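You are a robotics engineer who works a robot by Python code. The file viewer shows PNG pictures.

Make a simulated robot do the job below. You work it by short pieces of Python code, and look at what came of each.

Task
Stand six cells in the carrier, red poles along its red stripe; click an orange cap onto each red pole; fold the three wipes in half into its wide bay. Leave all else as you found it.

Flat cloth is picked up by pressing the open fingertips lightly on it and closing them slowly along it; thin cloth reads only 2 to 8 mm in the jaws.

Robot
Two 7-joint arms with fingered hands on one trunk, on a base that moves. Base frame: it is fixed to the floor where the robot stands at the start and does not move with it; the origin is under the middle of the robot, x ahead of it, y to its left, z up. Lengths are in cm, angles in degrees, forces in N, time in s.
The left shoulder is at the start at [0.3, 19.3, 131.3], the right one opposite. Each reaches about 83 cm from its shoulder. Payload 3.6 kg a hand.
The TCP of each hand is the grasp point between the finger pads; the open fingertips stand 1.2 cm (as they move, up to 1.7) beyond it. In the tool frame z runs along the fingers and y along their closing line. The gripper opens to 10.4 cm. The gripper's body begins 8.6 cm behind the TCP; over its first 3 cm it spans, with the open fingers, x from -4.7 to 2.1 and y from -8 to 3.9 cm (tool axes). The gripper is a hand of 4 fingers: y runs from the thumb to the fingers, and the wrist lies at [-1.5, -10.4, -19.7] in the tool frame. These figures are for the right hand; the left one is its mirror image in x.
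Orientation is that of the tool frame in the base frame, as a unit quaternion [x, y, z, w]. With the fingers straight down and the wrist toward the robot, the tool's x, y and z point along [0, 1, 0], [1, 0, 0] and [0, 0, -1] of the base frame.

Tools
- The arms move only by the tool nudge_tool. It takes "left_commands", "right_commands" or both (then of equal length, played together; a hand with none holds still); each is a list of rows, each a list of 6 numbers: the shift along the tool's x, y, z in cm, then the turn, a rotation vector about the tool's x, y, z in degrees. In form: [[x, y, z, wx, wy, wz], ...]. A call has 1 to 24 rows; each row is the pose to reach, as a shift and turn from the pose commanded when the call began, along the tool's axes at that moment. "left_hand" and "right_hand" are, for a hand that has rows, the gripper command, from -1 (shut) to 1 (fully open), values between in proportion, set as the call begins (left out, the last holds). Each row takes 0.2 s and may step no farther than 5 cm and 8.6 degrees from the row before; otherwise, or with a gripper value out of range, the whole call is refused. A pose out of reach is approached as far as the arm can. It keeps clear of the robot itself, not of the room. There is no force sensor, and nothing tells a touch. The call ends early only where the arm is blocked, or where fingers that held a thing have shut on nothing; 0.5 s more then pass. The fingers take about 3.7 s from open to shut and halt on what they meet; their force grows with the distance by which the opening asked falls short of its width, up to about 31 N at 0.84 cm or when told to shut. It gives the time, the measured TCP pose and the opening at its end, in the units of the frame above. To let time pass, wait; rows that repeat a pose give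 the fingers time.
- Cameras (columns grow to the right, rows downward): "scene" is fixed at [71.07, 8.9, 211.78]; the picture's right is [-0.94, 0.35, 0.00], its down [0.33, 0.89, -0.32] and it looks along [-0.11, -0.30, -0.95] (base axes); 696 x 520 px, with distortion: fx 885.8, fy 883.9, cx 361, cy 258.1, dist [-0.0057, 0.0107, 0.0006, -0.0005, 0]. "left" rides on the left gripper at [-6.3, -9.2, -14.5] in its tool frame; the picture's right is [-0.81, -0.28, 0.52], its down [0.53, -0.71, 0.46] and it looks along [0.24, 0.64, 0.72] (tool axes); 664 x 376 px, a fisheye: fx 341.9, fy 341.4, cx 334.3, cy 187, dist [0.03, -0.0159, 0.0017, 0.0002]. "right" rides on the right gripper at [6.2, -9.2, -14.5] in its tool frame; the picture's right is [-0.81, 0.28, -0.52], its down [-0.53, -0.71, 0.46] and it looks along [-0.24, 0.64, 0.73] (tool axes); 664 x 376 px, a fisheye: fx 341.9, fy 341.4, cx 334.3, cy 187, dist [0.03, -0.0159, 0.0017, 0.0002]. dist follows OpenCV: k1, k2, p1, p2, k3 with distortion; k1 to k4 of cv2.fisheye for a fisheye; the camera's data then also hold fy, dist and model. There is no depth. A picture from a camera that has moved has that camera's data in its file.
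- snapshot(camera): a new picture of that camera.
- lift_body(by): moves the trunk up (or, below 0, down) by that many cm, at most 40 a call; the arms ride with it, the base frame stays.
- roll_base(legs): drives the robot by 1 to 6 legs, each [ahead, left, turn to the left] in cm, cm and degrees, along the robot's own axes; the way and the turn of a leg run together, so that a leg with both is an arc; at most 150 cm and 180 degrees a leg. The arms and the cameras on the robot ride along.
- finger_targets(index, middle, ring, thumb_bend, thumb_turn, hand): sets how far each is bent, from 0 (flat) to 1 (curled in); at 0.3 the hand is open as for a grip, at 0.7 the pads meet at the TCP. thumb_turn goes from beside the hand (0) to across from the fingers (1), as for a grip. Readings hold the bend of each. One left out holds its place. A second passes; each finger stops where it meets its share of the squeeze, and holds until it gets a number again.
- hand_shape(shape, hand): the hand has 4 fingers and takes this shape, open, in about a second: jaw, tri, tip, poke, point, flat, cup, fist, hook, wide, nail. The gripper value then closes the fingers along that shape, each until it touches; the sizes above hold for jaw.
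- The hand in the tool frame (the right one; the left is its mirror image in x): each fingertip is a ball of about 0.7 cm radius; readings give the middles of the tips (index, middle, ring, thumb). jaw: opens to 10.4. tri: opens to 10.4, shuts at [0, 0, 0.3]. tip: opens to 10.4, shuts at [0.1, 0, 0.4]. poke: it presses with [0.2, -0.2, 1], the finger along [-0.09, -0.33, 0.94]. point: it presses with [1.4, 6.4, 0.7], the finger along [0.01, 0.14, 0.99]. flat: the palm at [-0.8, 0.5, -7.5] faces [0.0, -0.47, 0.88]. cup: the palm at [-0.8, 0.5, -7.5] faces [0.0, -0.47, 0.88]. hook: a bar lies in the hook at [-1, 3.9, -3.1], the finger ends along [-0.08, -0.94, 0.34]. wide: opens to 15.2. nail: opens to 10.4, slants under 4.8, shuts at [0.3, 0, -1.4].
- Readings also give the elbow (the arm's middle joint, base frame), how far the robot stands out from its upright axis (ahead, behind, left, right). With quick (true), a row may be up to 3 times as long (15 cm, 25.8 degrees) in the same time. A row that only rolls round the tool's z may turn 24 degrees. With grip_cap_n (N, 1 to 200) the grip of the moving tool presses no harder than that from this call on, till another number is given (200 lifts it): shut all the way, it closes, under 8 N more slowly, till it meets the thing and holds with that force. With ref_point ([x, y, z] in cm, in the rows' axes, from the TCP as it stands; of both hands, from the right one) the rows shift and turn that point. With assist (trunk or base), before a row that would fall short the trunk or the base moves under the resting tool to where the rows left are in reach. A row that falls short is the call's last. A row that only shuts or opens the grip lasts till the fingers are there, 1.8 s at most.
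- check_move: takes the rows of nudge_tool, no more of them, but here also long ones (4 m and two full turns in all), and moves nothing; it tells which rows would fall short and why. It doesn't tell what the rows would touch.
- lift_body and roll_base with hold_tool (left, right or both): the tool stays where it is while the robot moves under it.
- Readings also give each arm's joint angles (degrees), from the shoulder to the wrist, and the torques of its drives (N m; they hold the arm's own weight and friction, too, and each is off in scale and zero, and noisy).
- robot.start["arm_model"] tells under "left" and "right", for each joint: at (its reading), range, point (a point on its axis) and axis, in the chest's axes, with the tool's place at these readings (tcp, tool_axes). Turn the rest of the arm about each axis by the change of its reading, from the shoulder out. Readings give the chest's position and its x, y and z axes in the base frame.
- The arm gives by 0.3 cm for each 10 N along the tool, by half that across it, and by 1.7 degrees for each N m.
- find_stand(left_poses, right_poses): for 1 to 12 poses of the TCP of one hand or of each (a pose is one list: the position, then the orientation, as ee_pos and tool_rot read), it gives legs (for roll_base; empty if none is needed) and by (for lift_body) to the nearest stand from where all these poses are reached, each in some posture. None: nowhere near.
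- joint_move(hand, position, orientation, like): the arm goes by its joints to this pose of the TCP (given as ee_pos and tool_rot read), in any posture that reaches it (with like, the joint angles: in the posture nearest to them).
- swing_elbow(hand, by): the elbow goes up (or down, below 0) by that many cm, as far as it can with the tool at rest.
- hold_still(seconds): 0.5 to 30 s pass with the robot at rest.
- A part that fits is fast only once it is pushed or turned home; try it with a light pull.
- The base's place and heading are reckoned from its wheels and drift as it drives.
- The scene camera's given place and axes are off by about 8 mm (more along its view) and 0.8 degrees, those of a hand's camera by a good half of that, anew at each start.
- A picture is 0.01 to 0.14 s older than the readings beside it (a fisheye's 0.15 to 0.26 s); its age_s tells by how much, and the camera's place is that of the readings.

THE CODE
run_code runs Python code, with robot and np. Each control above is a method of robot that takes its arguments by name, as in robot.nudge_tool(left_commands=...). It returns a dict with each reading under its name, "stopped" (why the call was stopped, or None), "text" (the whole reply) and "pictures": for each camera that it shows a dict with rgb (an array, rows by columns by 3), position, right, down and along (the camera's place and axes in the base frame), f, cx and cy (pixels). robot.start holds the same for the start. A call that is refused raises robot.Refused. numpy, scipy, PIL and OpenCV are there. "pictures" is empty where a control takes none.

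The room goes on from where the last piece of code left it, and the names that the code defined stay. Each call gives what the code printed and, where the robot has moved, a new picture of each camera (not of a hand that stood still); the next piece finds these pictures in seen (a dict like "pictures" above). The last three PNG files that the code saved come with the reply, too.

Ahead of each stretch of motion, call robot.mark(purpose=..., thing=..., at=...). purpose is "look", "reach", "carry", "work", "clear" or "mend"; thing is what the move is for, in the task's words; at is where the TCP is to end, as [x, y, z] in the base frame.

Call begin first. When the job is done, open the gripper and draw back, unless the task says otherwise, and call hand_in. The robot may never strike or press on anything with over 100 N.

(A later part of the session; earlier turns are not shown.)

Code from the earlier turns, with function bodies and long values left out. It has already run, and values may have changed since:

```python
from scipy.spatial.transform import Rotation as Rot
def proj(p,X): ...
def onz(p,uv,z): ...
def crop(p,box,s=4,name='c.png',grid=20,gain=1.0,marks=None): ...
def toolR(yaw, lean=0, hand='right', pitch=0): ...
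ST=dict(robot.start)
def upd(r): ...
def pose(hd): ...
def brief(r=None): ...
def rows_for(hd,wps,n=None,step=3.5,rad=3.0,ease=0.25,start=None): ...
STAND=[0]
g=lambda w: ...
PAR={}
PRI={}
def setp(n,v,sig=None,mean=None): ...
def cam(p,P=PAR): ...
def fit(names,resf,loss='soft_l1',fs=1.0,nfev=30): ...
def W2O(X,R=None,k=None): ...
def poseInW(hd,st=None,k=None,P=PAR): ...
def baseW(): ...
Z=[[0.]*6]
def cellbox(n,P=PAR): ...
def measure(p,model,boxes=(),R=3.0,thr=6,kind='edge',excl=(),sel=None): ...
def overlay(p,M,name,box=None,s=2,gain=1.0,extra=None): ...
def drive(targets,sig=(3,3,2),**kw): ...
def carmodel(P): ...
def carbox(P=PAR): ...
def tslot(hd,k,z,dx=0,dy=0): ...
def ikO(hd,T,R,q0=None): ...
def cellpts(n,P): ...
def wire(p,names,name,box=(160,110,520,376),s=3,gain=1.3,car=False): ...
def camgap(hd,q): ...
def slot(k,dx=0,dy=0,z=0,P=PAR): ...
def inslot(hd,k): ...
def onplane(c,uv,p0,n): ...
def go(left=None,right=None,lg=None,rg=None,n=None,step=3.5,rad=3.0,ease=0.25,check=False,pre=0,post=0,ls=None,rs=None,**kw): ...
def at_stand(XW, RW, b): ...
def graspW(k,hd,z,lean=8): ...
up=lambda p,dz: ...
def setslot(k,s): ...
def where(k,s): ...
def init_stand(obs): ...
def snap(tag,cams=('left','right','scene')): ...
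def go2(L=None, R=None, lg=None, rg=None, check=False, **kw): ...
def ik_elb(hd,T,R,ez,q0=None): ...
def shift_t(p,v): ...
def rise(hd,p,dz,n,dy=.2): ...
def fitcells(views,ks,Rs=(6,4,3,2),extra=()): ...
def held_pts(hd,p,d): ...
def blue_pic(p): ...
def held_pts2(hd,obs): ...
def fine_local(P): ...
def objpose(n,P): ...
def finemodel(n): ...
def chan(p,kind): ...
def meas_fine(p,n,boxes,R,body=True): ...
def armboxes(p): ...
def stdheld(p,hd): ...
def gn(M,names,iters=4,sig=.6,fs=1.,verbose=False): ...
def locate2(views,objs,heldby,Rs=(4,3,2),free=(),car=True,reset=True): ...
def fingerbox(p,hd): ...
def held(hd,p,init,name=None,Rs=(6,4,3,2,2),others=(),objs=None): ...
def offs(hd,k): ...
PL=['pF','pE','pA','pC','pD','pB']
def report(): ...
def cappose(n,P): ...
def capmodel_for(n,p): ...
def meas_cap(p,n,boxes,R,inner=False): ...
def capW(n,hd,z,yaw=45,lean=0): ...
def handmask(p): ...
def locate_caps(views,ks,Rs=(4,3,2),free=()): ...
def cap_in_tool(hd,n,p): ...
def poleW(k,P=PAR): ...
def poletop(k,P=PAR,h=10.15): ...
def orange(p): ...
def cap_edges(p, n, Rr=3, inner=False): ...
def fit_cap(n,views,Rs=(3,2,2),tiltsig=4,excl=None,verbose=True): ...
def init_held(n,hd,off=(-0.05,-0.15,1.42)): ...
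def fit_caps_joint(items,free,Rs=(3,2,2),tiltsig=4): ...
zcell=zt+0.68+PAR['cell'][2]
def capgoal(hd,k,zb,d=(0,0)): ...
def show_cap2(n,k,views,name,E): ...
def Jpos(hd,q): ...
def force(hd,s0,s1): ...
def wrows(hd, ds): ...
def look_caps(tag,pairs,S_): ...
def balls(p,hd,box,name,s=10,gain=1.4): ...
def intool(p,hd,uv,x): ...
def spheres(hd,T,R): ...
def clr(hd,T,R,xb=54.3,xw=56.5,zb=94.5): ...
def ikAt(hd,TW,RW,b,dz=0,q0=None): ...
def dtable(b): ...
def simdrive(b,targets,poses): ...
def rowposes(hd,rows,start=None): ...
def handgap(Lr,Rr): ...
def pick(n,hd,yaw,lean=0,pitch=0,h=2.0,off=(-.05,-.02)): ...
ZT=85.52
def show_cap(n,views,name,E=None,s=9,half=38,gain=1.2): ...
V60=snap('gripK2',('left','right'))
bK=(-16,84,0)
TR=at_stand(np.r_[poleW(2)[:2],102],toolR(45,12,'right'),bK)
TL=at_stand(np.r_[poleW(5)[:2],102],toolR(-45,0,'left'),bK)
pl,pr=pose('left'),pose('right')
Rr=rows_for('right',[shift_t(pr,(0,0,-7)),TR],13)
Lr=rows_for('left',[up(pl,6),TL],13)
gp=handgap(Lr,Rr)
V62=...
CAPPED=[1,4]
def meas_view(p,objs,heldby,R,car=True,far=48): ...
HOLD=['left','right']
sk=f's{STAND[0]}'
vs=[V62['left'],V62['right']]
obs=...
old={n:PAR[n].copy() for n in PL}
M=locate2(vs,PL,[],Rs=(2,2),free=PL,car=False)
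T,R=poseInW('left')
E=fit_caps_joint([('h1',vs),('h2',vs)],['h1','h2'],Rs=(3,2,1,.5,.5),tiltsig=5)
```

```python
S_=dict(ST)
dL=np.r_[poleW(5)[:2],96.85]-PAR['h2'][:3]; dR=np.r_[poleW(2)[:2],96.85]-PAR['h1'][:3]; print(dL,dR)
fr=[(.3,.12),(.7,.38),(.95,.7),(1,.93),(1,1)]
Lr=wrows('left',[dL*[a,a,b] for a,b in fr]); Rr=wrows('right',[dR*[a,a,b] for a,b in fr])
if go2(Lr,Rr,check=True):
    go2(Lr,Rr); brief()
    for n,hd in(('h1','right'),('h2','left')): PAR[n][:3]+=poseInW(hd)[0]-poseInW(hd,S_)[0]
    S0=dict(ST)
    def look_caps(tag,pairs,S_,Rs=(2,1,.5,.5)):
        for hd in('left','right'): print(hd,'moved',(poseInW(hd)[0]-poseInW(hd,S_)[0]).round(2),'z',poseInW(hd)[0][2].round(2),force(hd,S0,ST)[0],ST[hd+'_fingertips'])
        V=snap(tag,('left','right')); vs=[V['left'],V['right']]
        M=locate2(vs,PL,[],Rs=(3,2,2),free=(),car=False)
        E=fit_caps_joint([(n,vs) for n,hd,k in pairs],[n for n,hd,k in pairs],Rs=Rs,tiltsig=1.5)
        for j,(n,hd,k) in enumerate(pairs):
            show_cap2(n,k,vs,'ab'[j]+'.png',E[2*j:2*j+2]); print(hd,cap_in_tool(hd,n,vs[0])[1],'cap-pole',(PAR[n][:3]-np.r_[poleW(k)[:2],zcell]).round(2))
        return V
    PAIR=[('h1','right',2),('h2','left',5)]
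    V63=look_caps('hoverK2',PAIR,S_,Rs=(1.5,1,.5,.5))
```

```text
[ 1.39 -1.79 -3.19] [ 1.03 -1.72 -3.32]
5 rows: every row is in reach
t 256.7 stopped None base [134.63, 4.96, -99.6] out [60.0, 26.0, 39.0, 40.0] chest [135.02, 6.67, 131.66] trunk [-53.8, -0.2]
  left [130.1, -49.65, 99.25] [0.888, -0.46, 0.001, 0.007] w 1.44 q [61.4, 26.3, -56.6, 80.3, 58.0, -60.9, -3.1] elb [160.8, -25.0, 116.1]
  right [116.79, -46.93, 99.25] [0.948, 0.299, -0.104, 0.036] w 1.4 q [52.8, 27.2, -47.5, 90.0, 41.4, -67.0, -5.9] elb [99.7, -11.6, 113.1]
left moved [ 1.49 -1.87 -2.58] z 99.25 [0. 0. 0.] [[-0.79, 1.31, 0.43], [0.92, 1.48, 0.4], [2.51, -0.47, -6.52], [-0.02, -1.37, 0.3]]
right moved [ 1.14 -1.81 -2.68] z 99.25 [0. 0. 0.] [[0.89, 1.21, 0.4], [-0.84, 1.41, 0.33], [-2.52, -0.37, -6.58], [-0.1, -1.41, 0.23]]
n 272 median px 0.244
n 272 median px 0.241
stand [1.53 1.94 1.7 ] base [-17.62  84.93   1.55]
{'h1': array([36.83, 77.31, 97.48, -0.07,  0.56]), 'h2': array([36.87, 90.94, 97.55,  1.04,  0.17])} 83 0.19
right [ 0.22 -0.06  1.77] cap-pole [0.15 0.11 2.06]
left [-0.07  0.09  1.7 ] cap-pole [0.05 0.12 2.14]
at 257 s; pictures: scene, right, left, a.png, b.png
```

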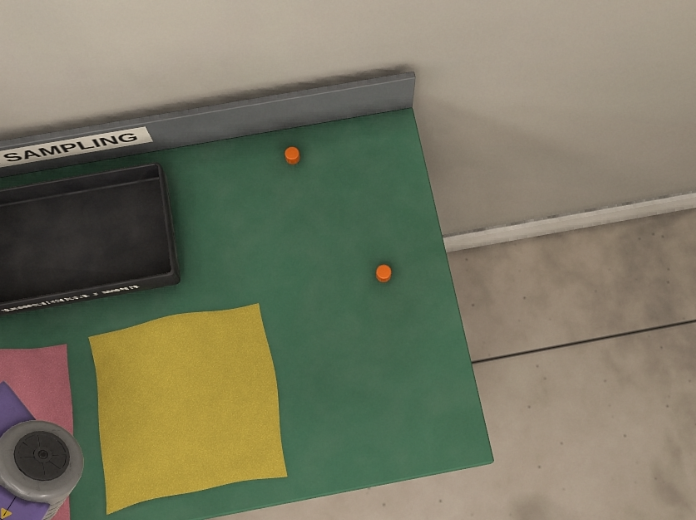

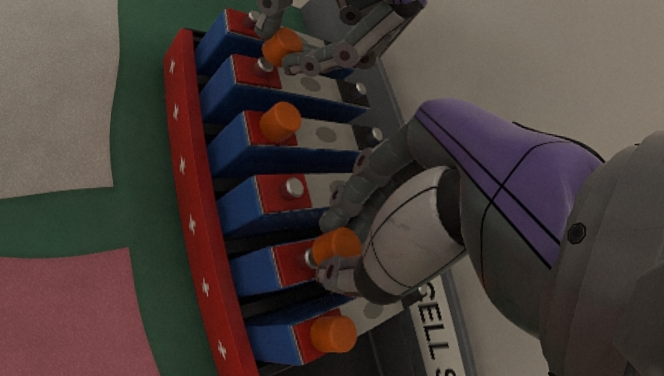

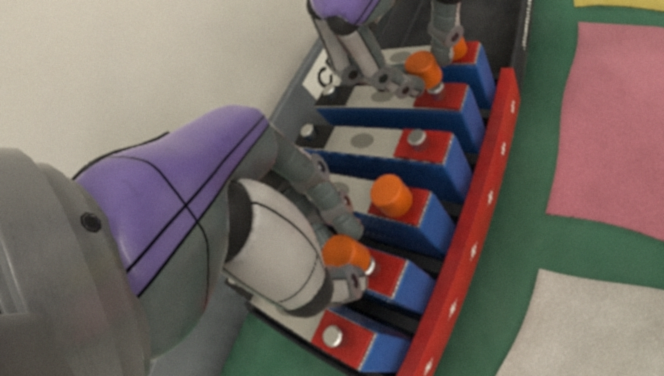

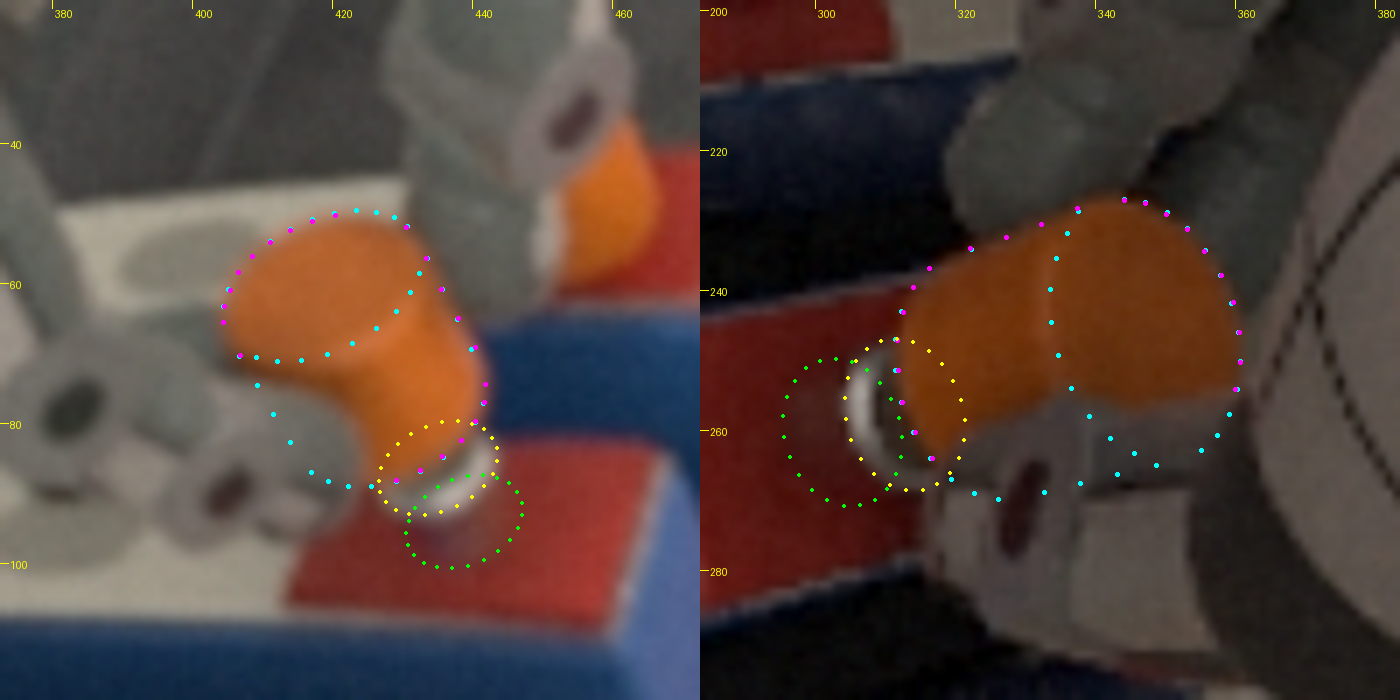

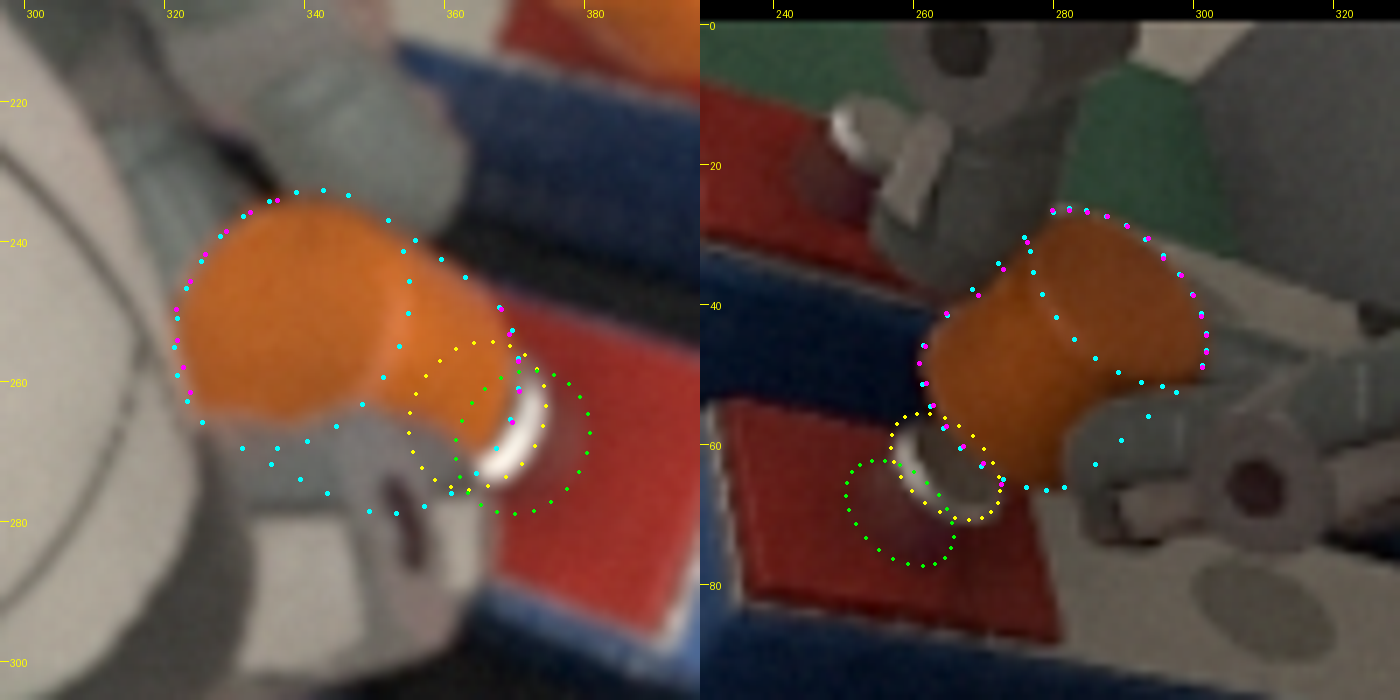

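```python
S_=dict(ST)
robot.mark(purpose='work',thing='orange caps onto the red poles',at=[float(x) for x in pose('right')[0]-[0,0,2]])
zs=[.45,.9,1.35,1.7,1.9]
go2(wrows('left',[(-.05,-.12,-z*1.02) for z in zs]),wrows('right',[(-.15,-.11,-z) for z in zs]))
mv={hd:poseInW(hd)[0]-poseInW(hd,S_)[0] for hd in('left','right')}; print(mv,[force(hd,S0,ST)[0] for hd in mv])
if all(m[2]<-1.55 for m in mv.values()):
    zs=[0,0,.3,.65,1.0,1.3,1.5]
    go2(wrows('left',[(-.06+.05*z,.06,-z) for z in zs]),wrows('right',[(-.06+.05*z,-.06,-z) for z in zs]),lg=-1,rg=-1,grip_cap_n=24)
brief()
for n,hd,k in PAIR: PAR[n]=np.r_[poleW(k)[:2],zcell+.22,0,0]
V64=look_caps('pressK2',PAIR,S_,Rs=(3,2,1,.5,.5))
```

```text
{'left': array([-0.13, -0.19, -1.79]), 'right': array([-0.18, -0.11, -1.78])} [array([ 2. , -1.4, -3.5]), array([-1.3, -0.8, -1.8])]
t 259.5 stopped None base [134.64, 4.97, -99.6] out [60.0, 26.0, 38.0, 39.0] chest [135.12, 7.16, 131.7] trunk [-53.8, -0.2]
  left [129.89, -49.46, 97.06] [0.888, -0.459, -0.002, 0.013] w 1.36 q [59.2, 25.2, -57.0, 77.5, 57.1, -57.5, -4.8] elb [160.3, -24.5, 115.2]
  right [116.72, -46.67, 97.16] [0.948, 0.298, -0.105, 0.04] w 1.28 q [50.6, 26.9, -48.0, 87.9, 40.1, -63.3, -6.8] elb [100.0, -11.0, 112.3]
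left moved [-0.15 -0.24 -2.19] z 97.06 [  5.2  -3.4 -22.4] [[-0.84, 1.14, 0.27], [0.93, 1.41, 0.24], [2.51, -0.47, -6.52], [0.06, -1.42, 0.13]]
right moved [-0.24 -0.12 -2.09] z 97.16 [ 14.    5.3 -31.1] [[0.85, 1.07, 0.34], [-0.89, 1.44, 0.34], [-2.52, -0.37, -6.58], [-0.04, -1.43, 0.17]]
n 169 median px 0.213
n 169 median px 0.215
stand [1.61 1.93 1.65] base [-17.64  85.01   1.5 ]
{'h1': array([36.64, 77.21, 95.6 , -2.75, -0.1 ]), 'h2': array([36.79, 90.75, 95.62, -1.67, -0.64])} 72 0.24
right [ 0.13 -0.03  1.57] cap-pole [-0.04  0.02  0.19]
left [-0.    0.09  1.44] cap-pole [-0.04 -0.06  0.21]
at 260 s; pictures: scene, right, left, a.png, b.png
```

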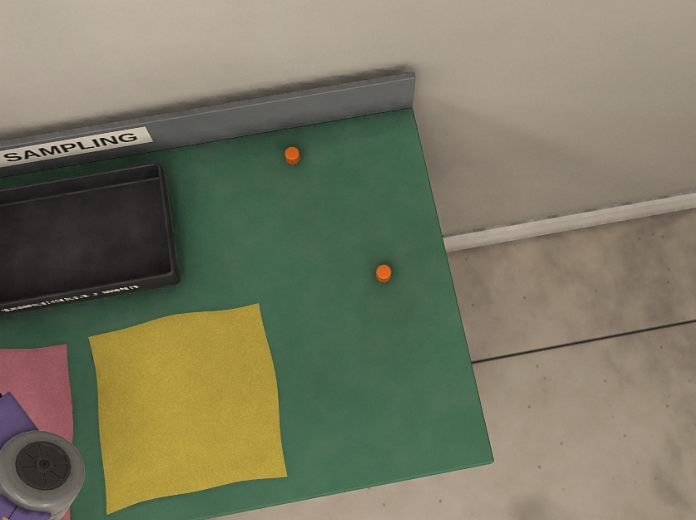

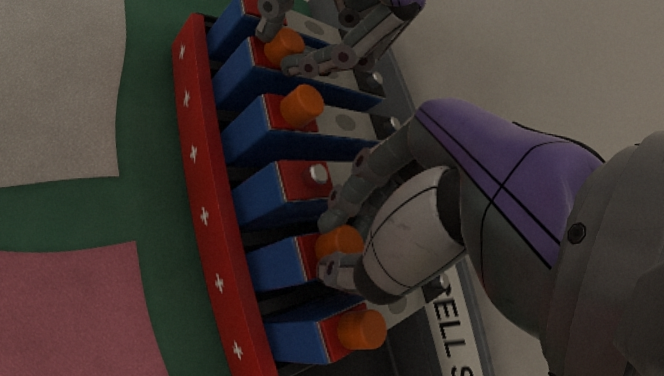

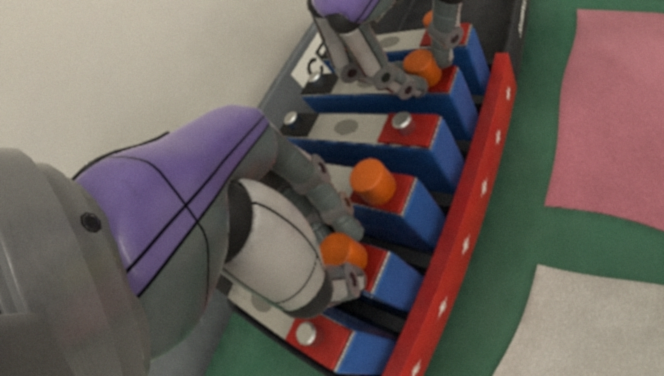

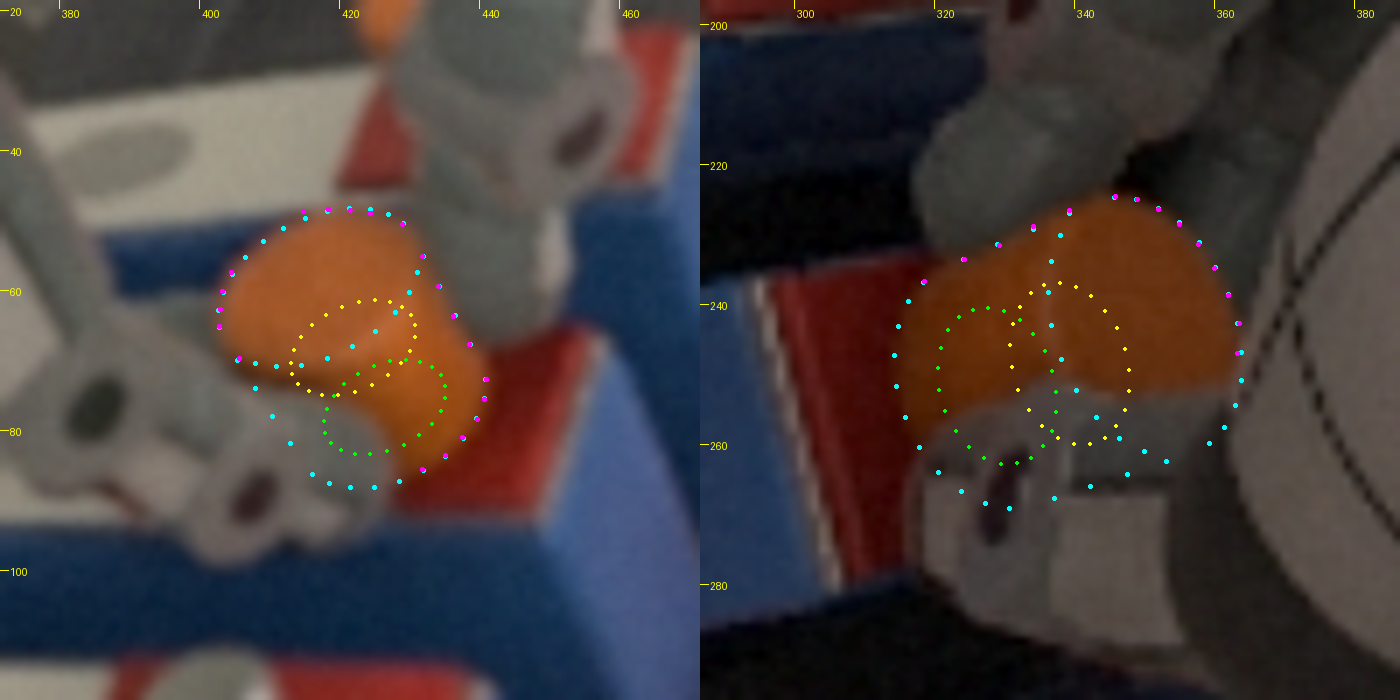

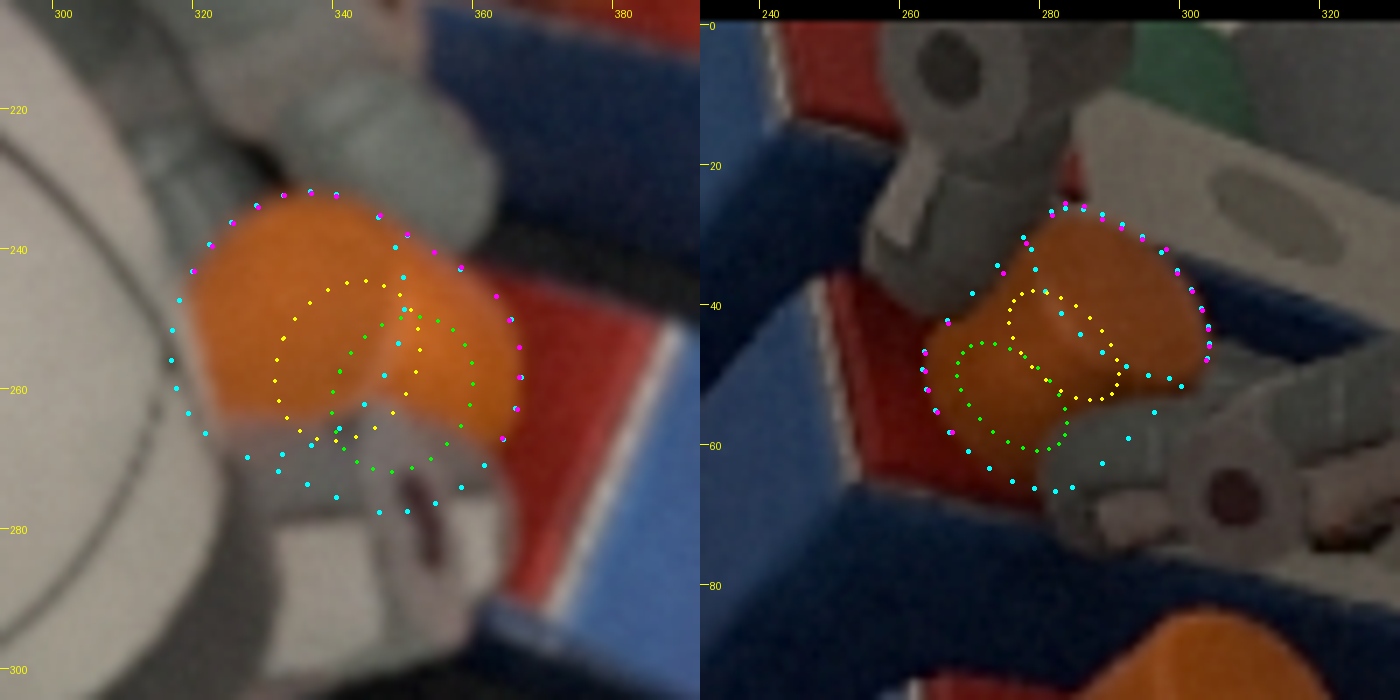

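```python
S_=dict(ST)
robot.mark(purpose='work',thing='orange caps, light pull',at=[float(x) for x in pose('right')[0]+[0,0,.7]])
zs=[.4,.75,.95,1.0,1.05,1.15,1.4,1.7,1.98]
go2(wrows('left',[(-.05*min(z,1.2),0,z) for z in zs]),wrows('right',[(-.05*min(z,1.2),0,z) for z in zs]),lg=-1,rg=-1,grip_cap_n=2); brief()
V65=look_caps('pullK2',PAIR,S_,Rs=(4,3,2,1,.5,.5))
```

```text
t 261.8 stopped None base [134.63, 4.96, -99.6] out [60.0, 26.0, 39.0, 40.0] chest [134.99, 6.58, 131.66] trunk [-53.8, -0.2]
  left [130.04, -49.63, 97.81] [0.888, -0.46, 0.001, 0.009] w 1.36 q [60.0, 25.9, -56.7, 79.4, 57.0, -59.4, -3.8] elb [160.6, -24.7, 115.5]
  right [116.64, -46.76, 97.78] [0.948, 0.299, -0.105, 0.036] w 1.4 q [51.3, 27.4, -47.7, 89.5, 40.6, -65.2, -6.3] elb [99.7, -11.1, 112.5]
left moved [0.14 0.18 0.75] z 97.81 [-1.5  0.3  5.4] [[-0.95, 1.41, 0.34], [0.91, 1.58, 0.44], [2.5, -0.59, -5.99], [0.03, -1.61, 0.29]]
right moved [ 0.1  -0.06  0.62] z 97.78 [-1.3  0.3  5.1] [[0.86, 1.38, 0.48], [-0.94, 1.57, 0.43], [-2.47, -0.68, -5.97], [0.01, -1.62, 0.29]]
n 189 median px 0.2
n 188 median px 0.198
stand [1.57 1.93 1.68] base [-17.62  84.97   1.53]
{'h1': array([36.72, 77.14, 95.79,  0.42,  0.87]), 'h2': array([36.87, 90.86, 95.73, -1.32, -0.17])} 79 0.2
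right [ 0.24 -0.04  1.99] cap-pole [ 0.04 -0.05  0.38]
left [-0.1   0.11  2.08] cap-pole [0.05 0.05 0.32]
at 262 s; pictures: scene, right, left, a.png, b.png
```

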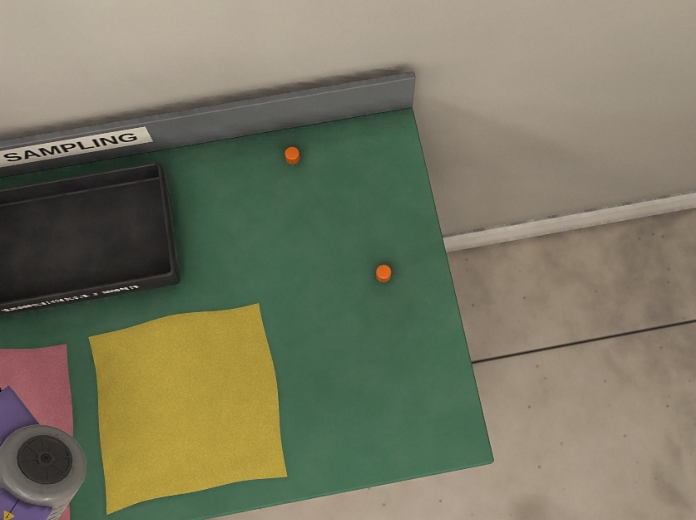

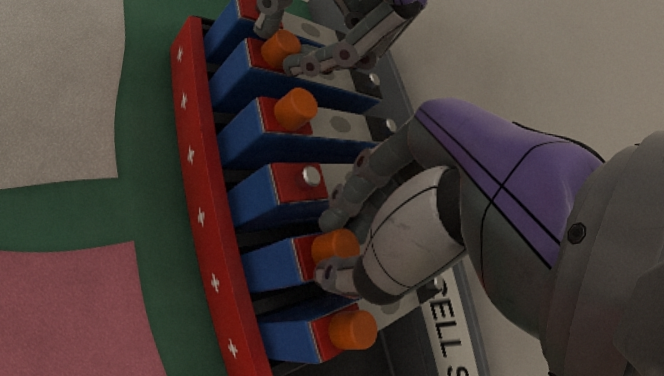

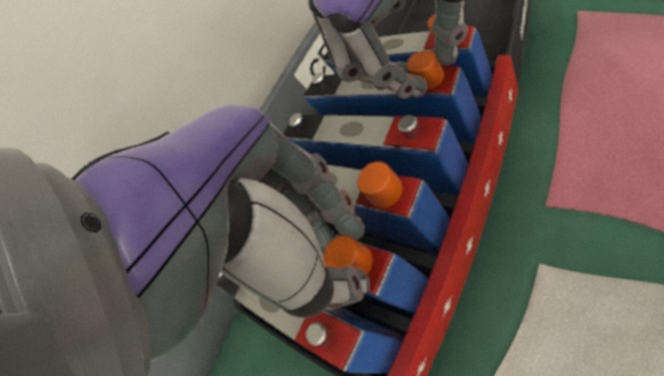

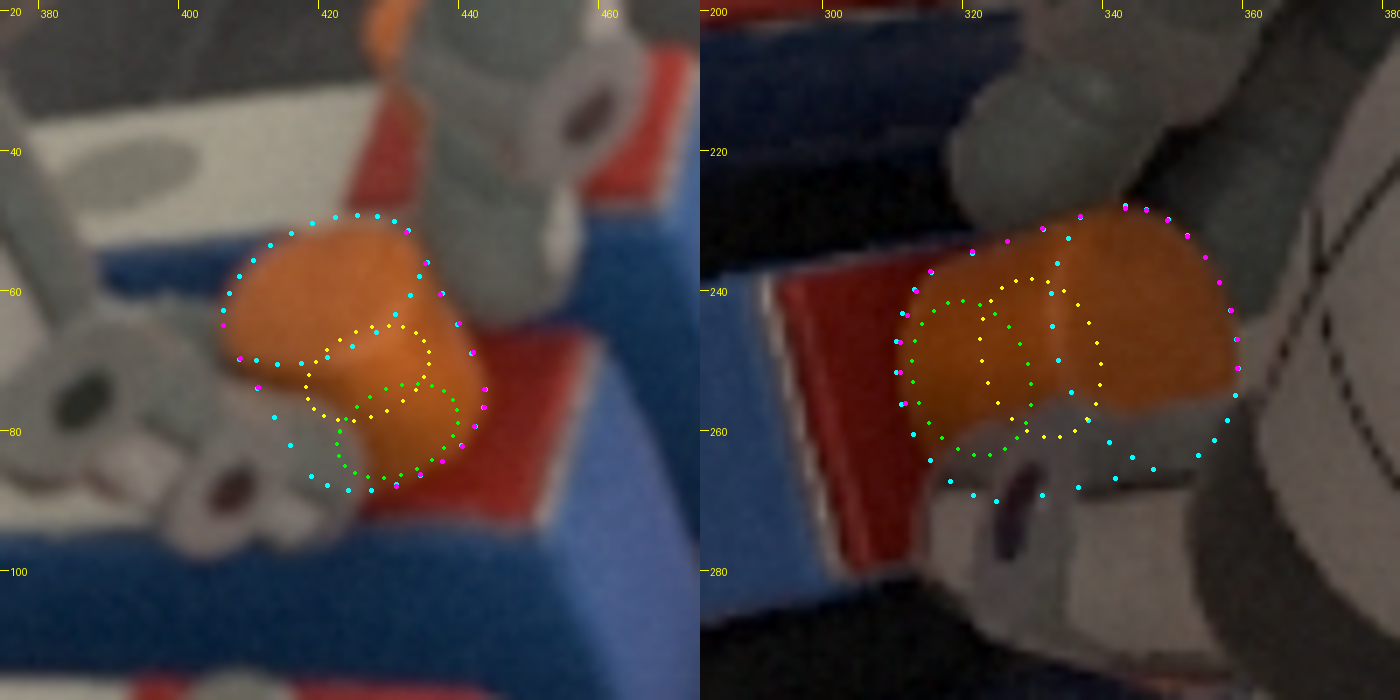

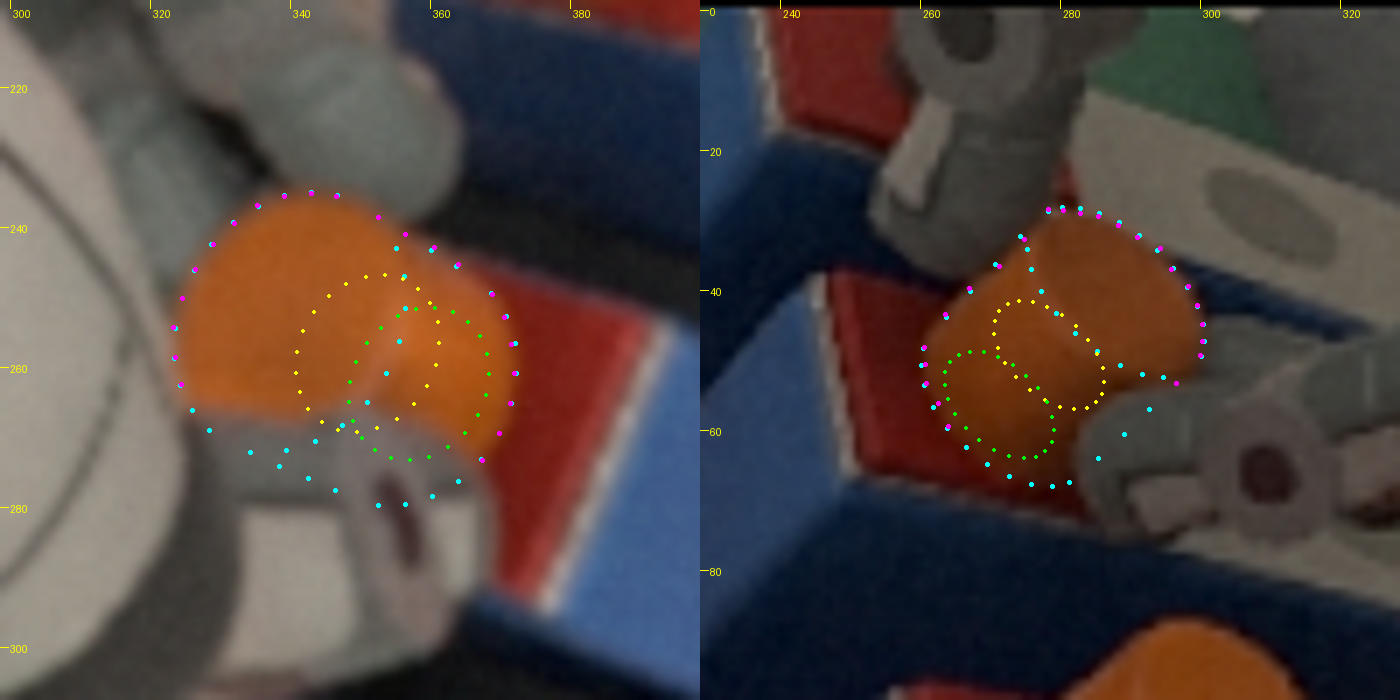

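```python
CAPPED=[1,2,4,5]
PAR['k4']=PAR['t4'][:2].copy()
for b3 in[(-15,12,-6),(-15,14,-8)]:
  for yw,ln,pt_ in((-62,10,0),(-66,10,0)):
    P5=pick('k5','left',yw,ln,pt_,h=2.1); P4=pick('k4','right',45+b3[2],h=2.1)
    print(b3,yw,clr('left',*P5,xb=54.6,xw=57,zb=94.8),ikAt('left',*P5,b3,dz=10),ikAt('right',*P4,b3,dz=10)[:3])
b3=(-15,13,-7); P5=pick('k5','left',-62,10,0,h=2.1); P4=pick('k4','right',40,h=2.1)
HL=at_stand(np.r_[P5[0][:2]+[-3,0],102],P5[1],b3); HR=at_stand(np.r_[P4[0][:2],102],P4[1],b3)
pl,pr=pose('left'),pose('right')
Lr=Z*2+rows_for('left',[up(pl,4.5),HL],8); Rr=Z*2+rows_for('right',[up(pr,4.5),HR],8); print(handgap(Lr,Rr)); go2(Lr,Rr,check=True)
simdrive(baseW(),[b3],{'left':HL,'right':HR})
print(robot.find_stand(left_poses=[list(map(float,np.r_[pl[0]-[0,0,25],Rot.from_matrix(pl[1]).as_quat()]))])['text'][:300])
```

```text
(-15, 12, -6) -62 (np.float64(1.08), 13, np.float64(3.26), np.float64(0.61)) (array([ 68.,  21., -51.,  48.,  70., -57., -47.]), np.float64(0.0), np.float64(57.2), array([ 16.,  37., 109.]), (np.float64(3.3), np.float64(8.9))) (array([ 44.,  21., -50., 105.,  37., -75.,  11.]), np.float64(0.0), np.float64(41.2))
(-15, 12, -6) -66 (np.float64(1.19), 13, np.float64(3.38), np.float64(0.61)) (array([ 68.,  20., -49.,  44.,  73., -59., -54.]), np.float64(0.0), np.float64(57.8), array([ 16.,  36., 109.]), (np.float64(4.0), np.float64(8.6))) (array([ 44.,  21., -50., 105.,  37., -75.,  11.]), np.float64(0.0), np.float64(41.2))
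(-15, 14, -8) -62 (np.float64(1.08), 13, np.float64(3.26), np.float64(0.61)) (array([ 67.,  22., -52.,  51.,  69., -56., -43.]), np.float64(0.0), np.float64(56.7), array([ 16.,  39., 108.]), (np.float64(3.0), np.float64(9.0))) (array([ 44.,  22., -50., 105.,  38., -75.,  11.]), np.float64(0.0), np.float64(41.2))
(-15, 14, -8) -66 (np.float64(1.19), 13, np.float64(3.38), np.float64(0.61)) (array([ 68.,  21., -50.,  48.,  72., -58., -50.]), np.float64(0.0), np.float64(57.2), array([ 16.,  38., 109.]), (np.float64(3.6), np.float64(8.7))) (array([ 44.,  22., -50., 105.,  38., -75.,  11.]), np.float64(0.0), np.float64(41.2))
[4.3 4.3 4.3 4.3 4.4 4.9 6.9 9.1 9.4 9.6]
10 rows: every row is in reach
hands max X 50.9 base-table 13.3 base-leg 32.6
legs: []
by: -20.0
at 262 s; pictures: scene
```

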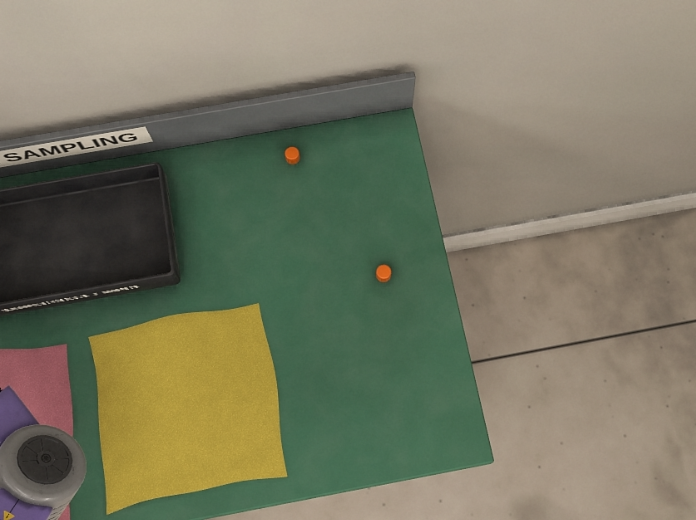

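```python
b3=(-15.5,15,-11); P5=pick('k5','left',-59,11,0,h=2.1); P4=pick('k4','right',35,h=2.1)
print(clr('left',*P5,xb=54.6,xw=57,zb=94.8),ikAt('left',*P5,b3,dz=10))
HL=at_stand(np.r_[P5[0][:2]+[-3.5,0],102],P5[1],b3); HR=at_stand(np.r_[P4[0][:2],102],P4[1],b3)
Lr=Z*2+rows_for('left',[up(pl,4.5),HL],8); Rr=Z*2+rows_for('right',[up(pr,4.5),HR],8); gp=handgap(Lr,Rr); print(gp)
simdrive(baseW(),[b3],{'left':HL,'right':HR})
if gp.min()>2 and go2(Lr,Rr,check=True):
    robot.mark(purpose='clear',thing='orange caps',at=[float(x) for x in HR[0]])
    go2(Lr,Rr,lg=g(3.6),rg=g(3.6)); brief()
    V66=snap('leaveK2',('left','right')); vs=[V66['left'],V66['right']]; HOLD=[]
    M=locate2(vs,PL,[],Rs=(4,3,2,2),free=(),car=False)
    for k in CAPPED: setp(f'c{k}',np.r_[poleW(k)[:2],zcell+.25,0,0])
    E=fit_caps_joint([(f'c{k}',vs) for k in CAPPED],[f'c{k}' for k in CAPPED],Rs=(2,1,.5,.5),tiltsig=.5)
    for k in CAPPED: print(k,(PAR[f'c{k}'][:3]-np.r_[poleW(k)[:2],zcell]).round(2))
```

```text
(np.float64(1.13), 13, np.float64(3.3), np.float64(0.6)) (array([ 66.,  26., -53.,  56.,  65., -54., -34.]), np.float64(0.0), np.float64(55.7), array([ 16.,  40., 108.]), (np.float64(2.1), np.float64(9.2)))
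[4.3 4.3 4.3 4.3 4.6 5.3 7.1 8.8 8.6 8.6]
hands max X 50.9 base-table 13.2 base-leg 33.7
10 rows: every row is in reach
t 266.1 stopped None base [134.63, 4.96, -99.6] out [64.0, 26.0, 42.0, 35.0] chest [135.02, 6.67, 131.66] trunk [-53.8, -0.2]
  left [140.32, -56.25, 102.0] [0.872, -0.48, 0.082, 0.044] w 3.32 q [65.0, 33.4, -53.3, 74.0, 62.8, -60.7, -21.9] elb [164.4, -25.2, 118.7]
  right [130.13, -38.54, 102.2] [0.951, 0.311, -0.001, 0.001] w 3.28 q [49.4, 19.3, -48.9, 106.1, 40.4, -80.4, 12.5] elb [103.7, -12.2, 110.7]
n 280 median px 0.244
n 280 median px 0.242
stand [1.56 1.93 1.65] base [-17.62  84.96   1.5 ]
code91:9: RuntimeWarning: invalid value encountered in divide
  f=capmodel_for(n,p); X,T=f(PAR); c=cam(p); uv=proj(c,X); t=proj(c,X+0.01*T)-uv; t/=np.linalg.norm(t,axis=1)[:,None]; nn=np.c_[t[:,1],-t[:,0]]
{'c1': array([ 3.65e+01, -6.48e+13, -7.01e+12,  0.00e+00,  0.00e+00]), 'c2': array([35.88, 77.46, 96.23, -0.09, -0.02]), 'c4': array([36.28, 87.56, 96.97,  0.12, -0.3 ]), 'c5': array([36.73, 91.08, 95.85,  0.  , -0.14])} 73 0.17
1 [ 0.00e+00 -6.48e+13 -7.01e+12]
2 [-0.8   0.26  0.82]
4 [-0.62  1.39  1.55]
5 [-0.1   0.27  0.44]
at 266 s; pictures: scene, right, left
```

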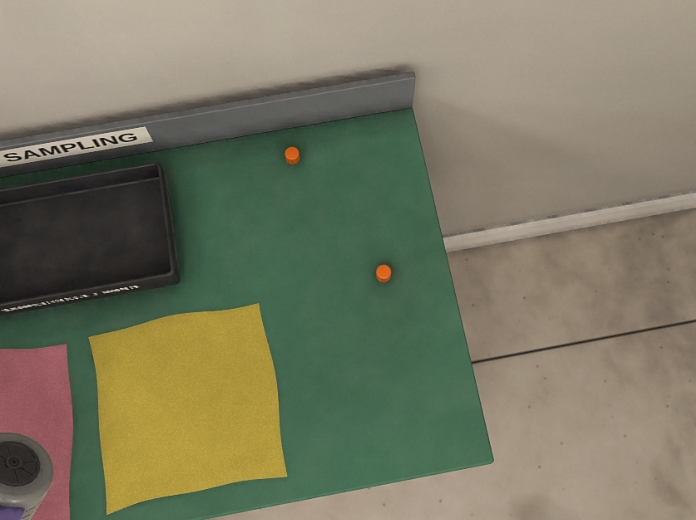

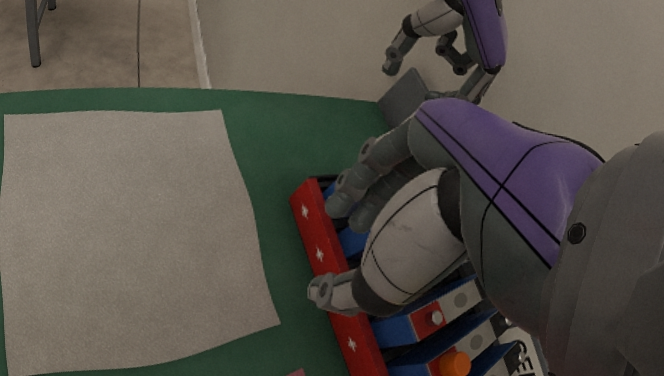

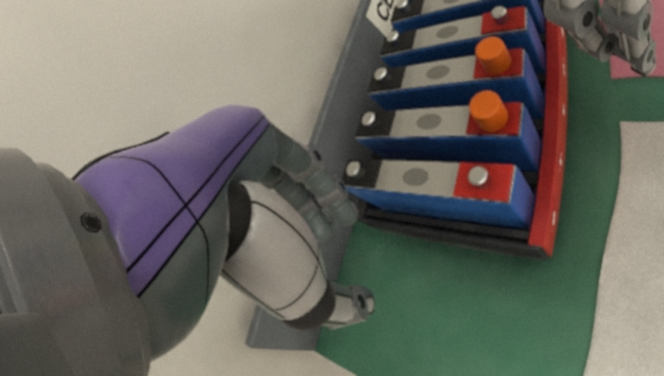

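```python
robot.mark(purpose='reach',thing='orange caps',at=[float(x) for x in W2O(*P4)[0]])
drive([b3]); brief(); print(baseW())
V67=snap('atK3')
```

```text
legs [[7.93, -69.68, -12.5]] stopped None
t 272.8 stopped None base [66.47, 16.7, -112.5] out [64.0, 26.0, 42.0, 34.0] chest [67.26, 18.2, 131.66] trunk [-53.8, -0.2]
  left [58.76, -44.35, 101.98] [0.815, -0.573, 0.077, 0.053] w 3.32 q [65.0, 33.3, -53.3, 74.0, 62.7, -60.7, -21.9] elb [89.0, -19.2, 118.7]
  right [52.68, -24.87, 102.18] [0.979, 0.205, -0.001, 0.001] w 3.28 q [49.4, 19.3, -48.9, 106.1, 40.4, -80.3, 12.4] elb [32.6, 6.6, 110.7]
[-16.02  15.82 -11.4 ]
at 273 s; pictures: scene, right, left
```

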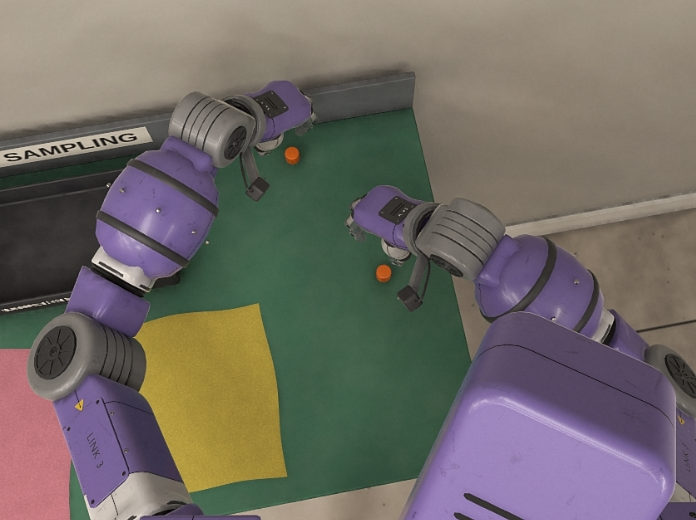

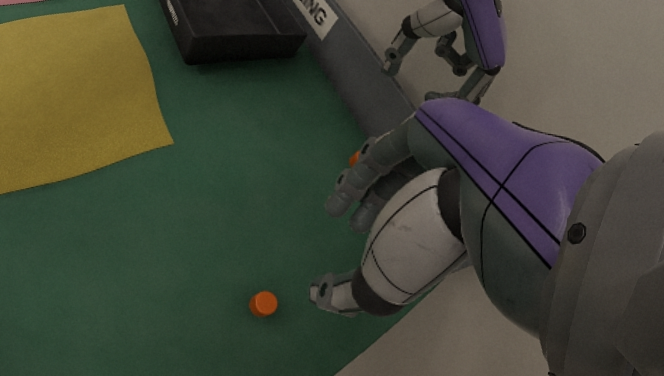

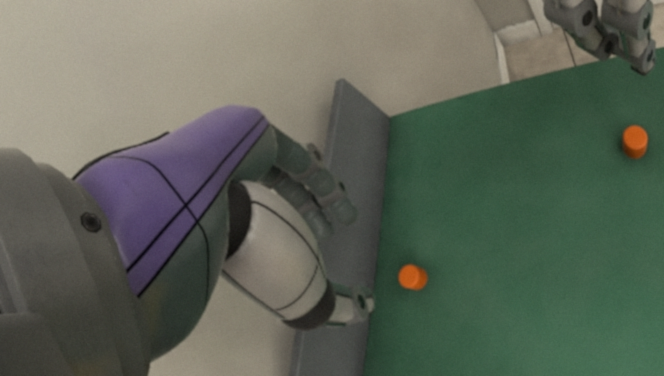

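```python
sk=f's{STAND[0]}'
obs=[(V67['left'],{'k5':(412.5,277),'k4':(635,141)}),(V67['right'],{'k4':(263,304)})]
fit([sk],lambda P:np.concatenate([(proj(cam(p,P),[np.r_[P[k],86.45] for k in d])-np.array(list(d.values()))).ravel()/1.5 for p,d in obs])); print(baseW())
vs=[V67['left'],V67['right']]
zt_keep=PAR['zt'].copy(); PAR['zt']=np.array([85.53]); setp('u4',PAR['k4'].copy()); setp('u5',PAR['k5'].copy())
E=fit_caps_joint([('u4',vs),('u5',vs[:1])],['u4','u5'],Rs=(4,3,2,1,1)); PAR['zt']=zt_keep
cl=cam(V67['left']); print('board foot',[onz(cl,np.array(uv,float),ZT).round(2) for uv in((389,120),(384,200),(376,280),(366,360))])
for hd in('left','right'): print(hd,poseInW(hd)[0].round(2),clr(hd,*up(poseInW(hd),-10),xb=54.5,xw=57,zb=94.8))
crop(V67['left'],(330,180,470,376),4.5,'a.png',grid=10)
```

```text
[-16.1   15.55 -10.97]
{'u4': array([28.02,  9.42]), 'u5': array([49.49, 19.25])} 96 0.27
board foot [array([54.46, -0.19, 85.52]), array([54.33, 10.47, 85.52]), array([54.4 , 19.47, 85.52]), array([54.48, 28.01, 85.52])]
left [ 45.25  20.2  101.98] (np.float64(5.27), 6, np.float64(7.42), np.float64(4.96))
right [ 27.38  10.35 102.18] (np.float64(21.46), 6, np.float64(23.96), np.float64(5.31))
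at 273 s; pictures: a.png
```

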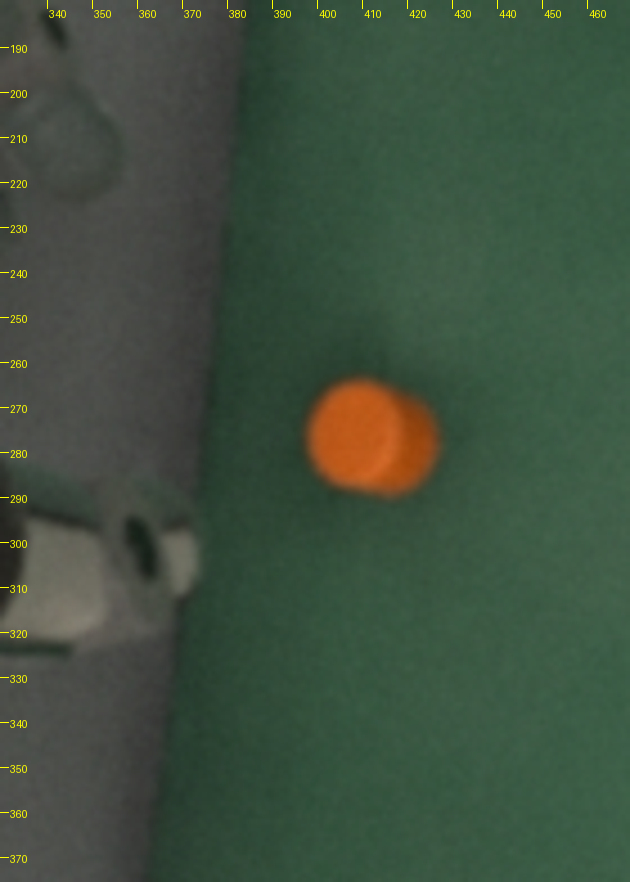

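```python
robot.mark(purpose='reach',thing='orange caps',at=[float(x) for x in W2O(*P4)[0]])
r=upd(robot.lift_body(by=-9)); brief(); print(ST['chest axes'])
V68=snap('lowK3'); vs=[V68['left'],V68['right']]
for hd in('left','right'): print(hd,poseInW(hd)[0].round(2))
PAR['zt']=np.array([85.53])
E=fit_caps_joint([('u4',vs),('u5',vs[:1])],['u4','u5'],Rs=(4,3,2,1,1)); 
show_cap('u4',vs,'a.png',E[:2],s=7,half=40); show_cap('u5',vs[:1],'b.png',E[2:],s=7,half=40); PAR['zt']=zt_keep
```

```text
t 274.4 stopped None base [66.46, 16.7, -112.5] out [64.0, 26.0, 44.0, 34.0] chest [64.98, 12.83, 122.63] trunk [-44.8, 8.8]
  left [58.75, -44.3, 93.12] [0.815, -0.572, 0.076, 0.054] w 3.32 q [68.0, 34.9, -36.8, 92.7, 52.9, -71.8, -17.7] elb [89.5, -21.3, 104.5]
  right [52.64, -24.81, 93.32] [0.979, 0.205, 0.0, 0.003] w 3.28 q [57.6, 17.6, -44.3, 119.3, 34.1, -89.8, 14.2] elb [32.4, 4.1, 97.9]
[[-0.3518, -0.8471, -0.3982], [0.9235, -0.3836, 0.0], [-0.1528, -0.3678, 0.9173]]
left [45.21 20.18 93.12]
right [27.33 10.29 93.32]
{'u4': array([27.87,  9.44]), 'u5': array([49.62, 19.12])} 58 0.23
at 274 s; pictures: scene, right, left, a.png, b.png
```

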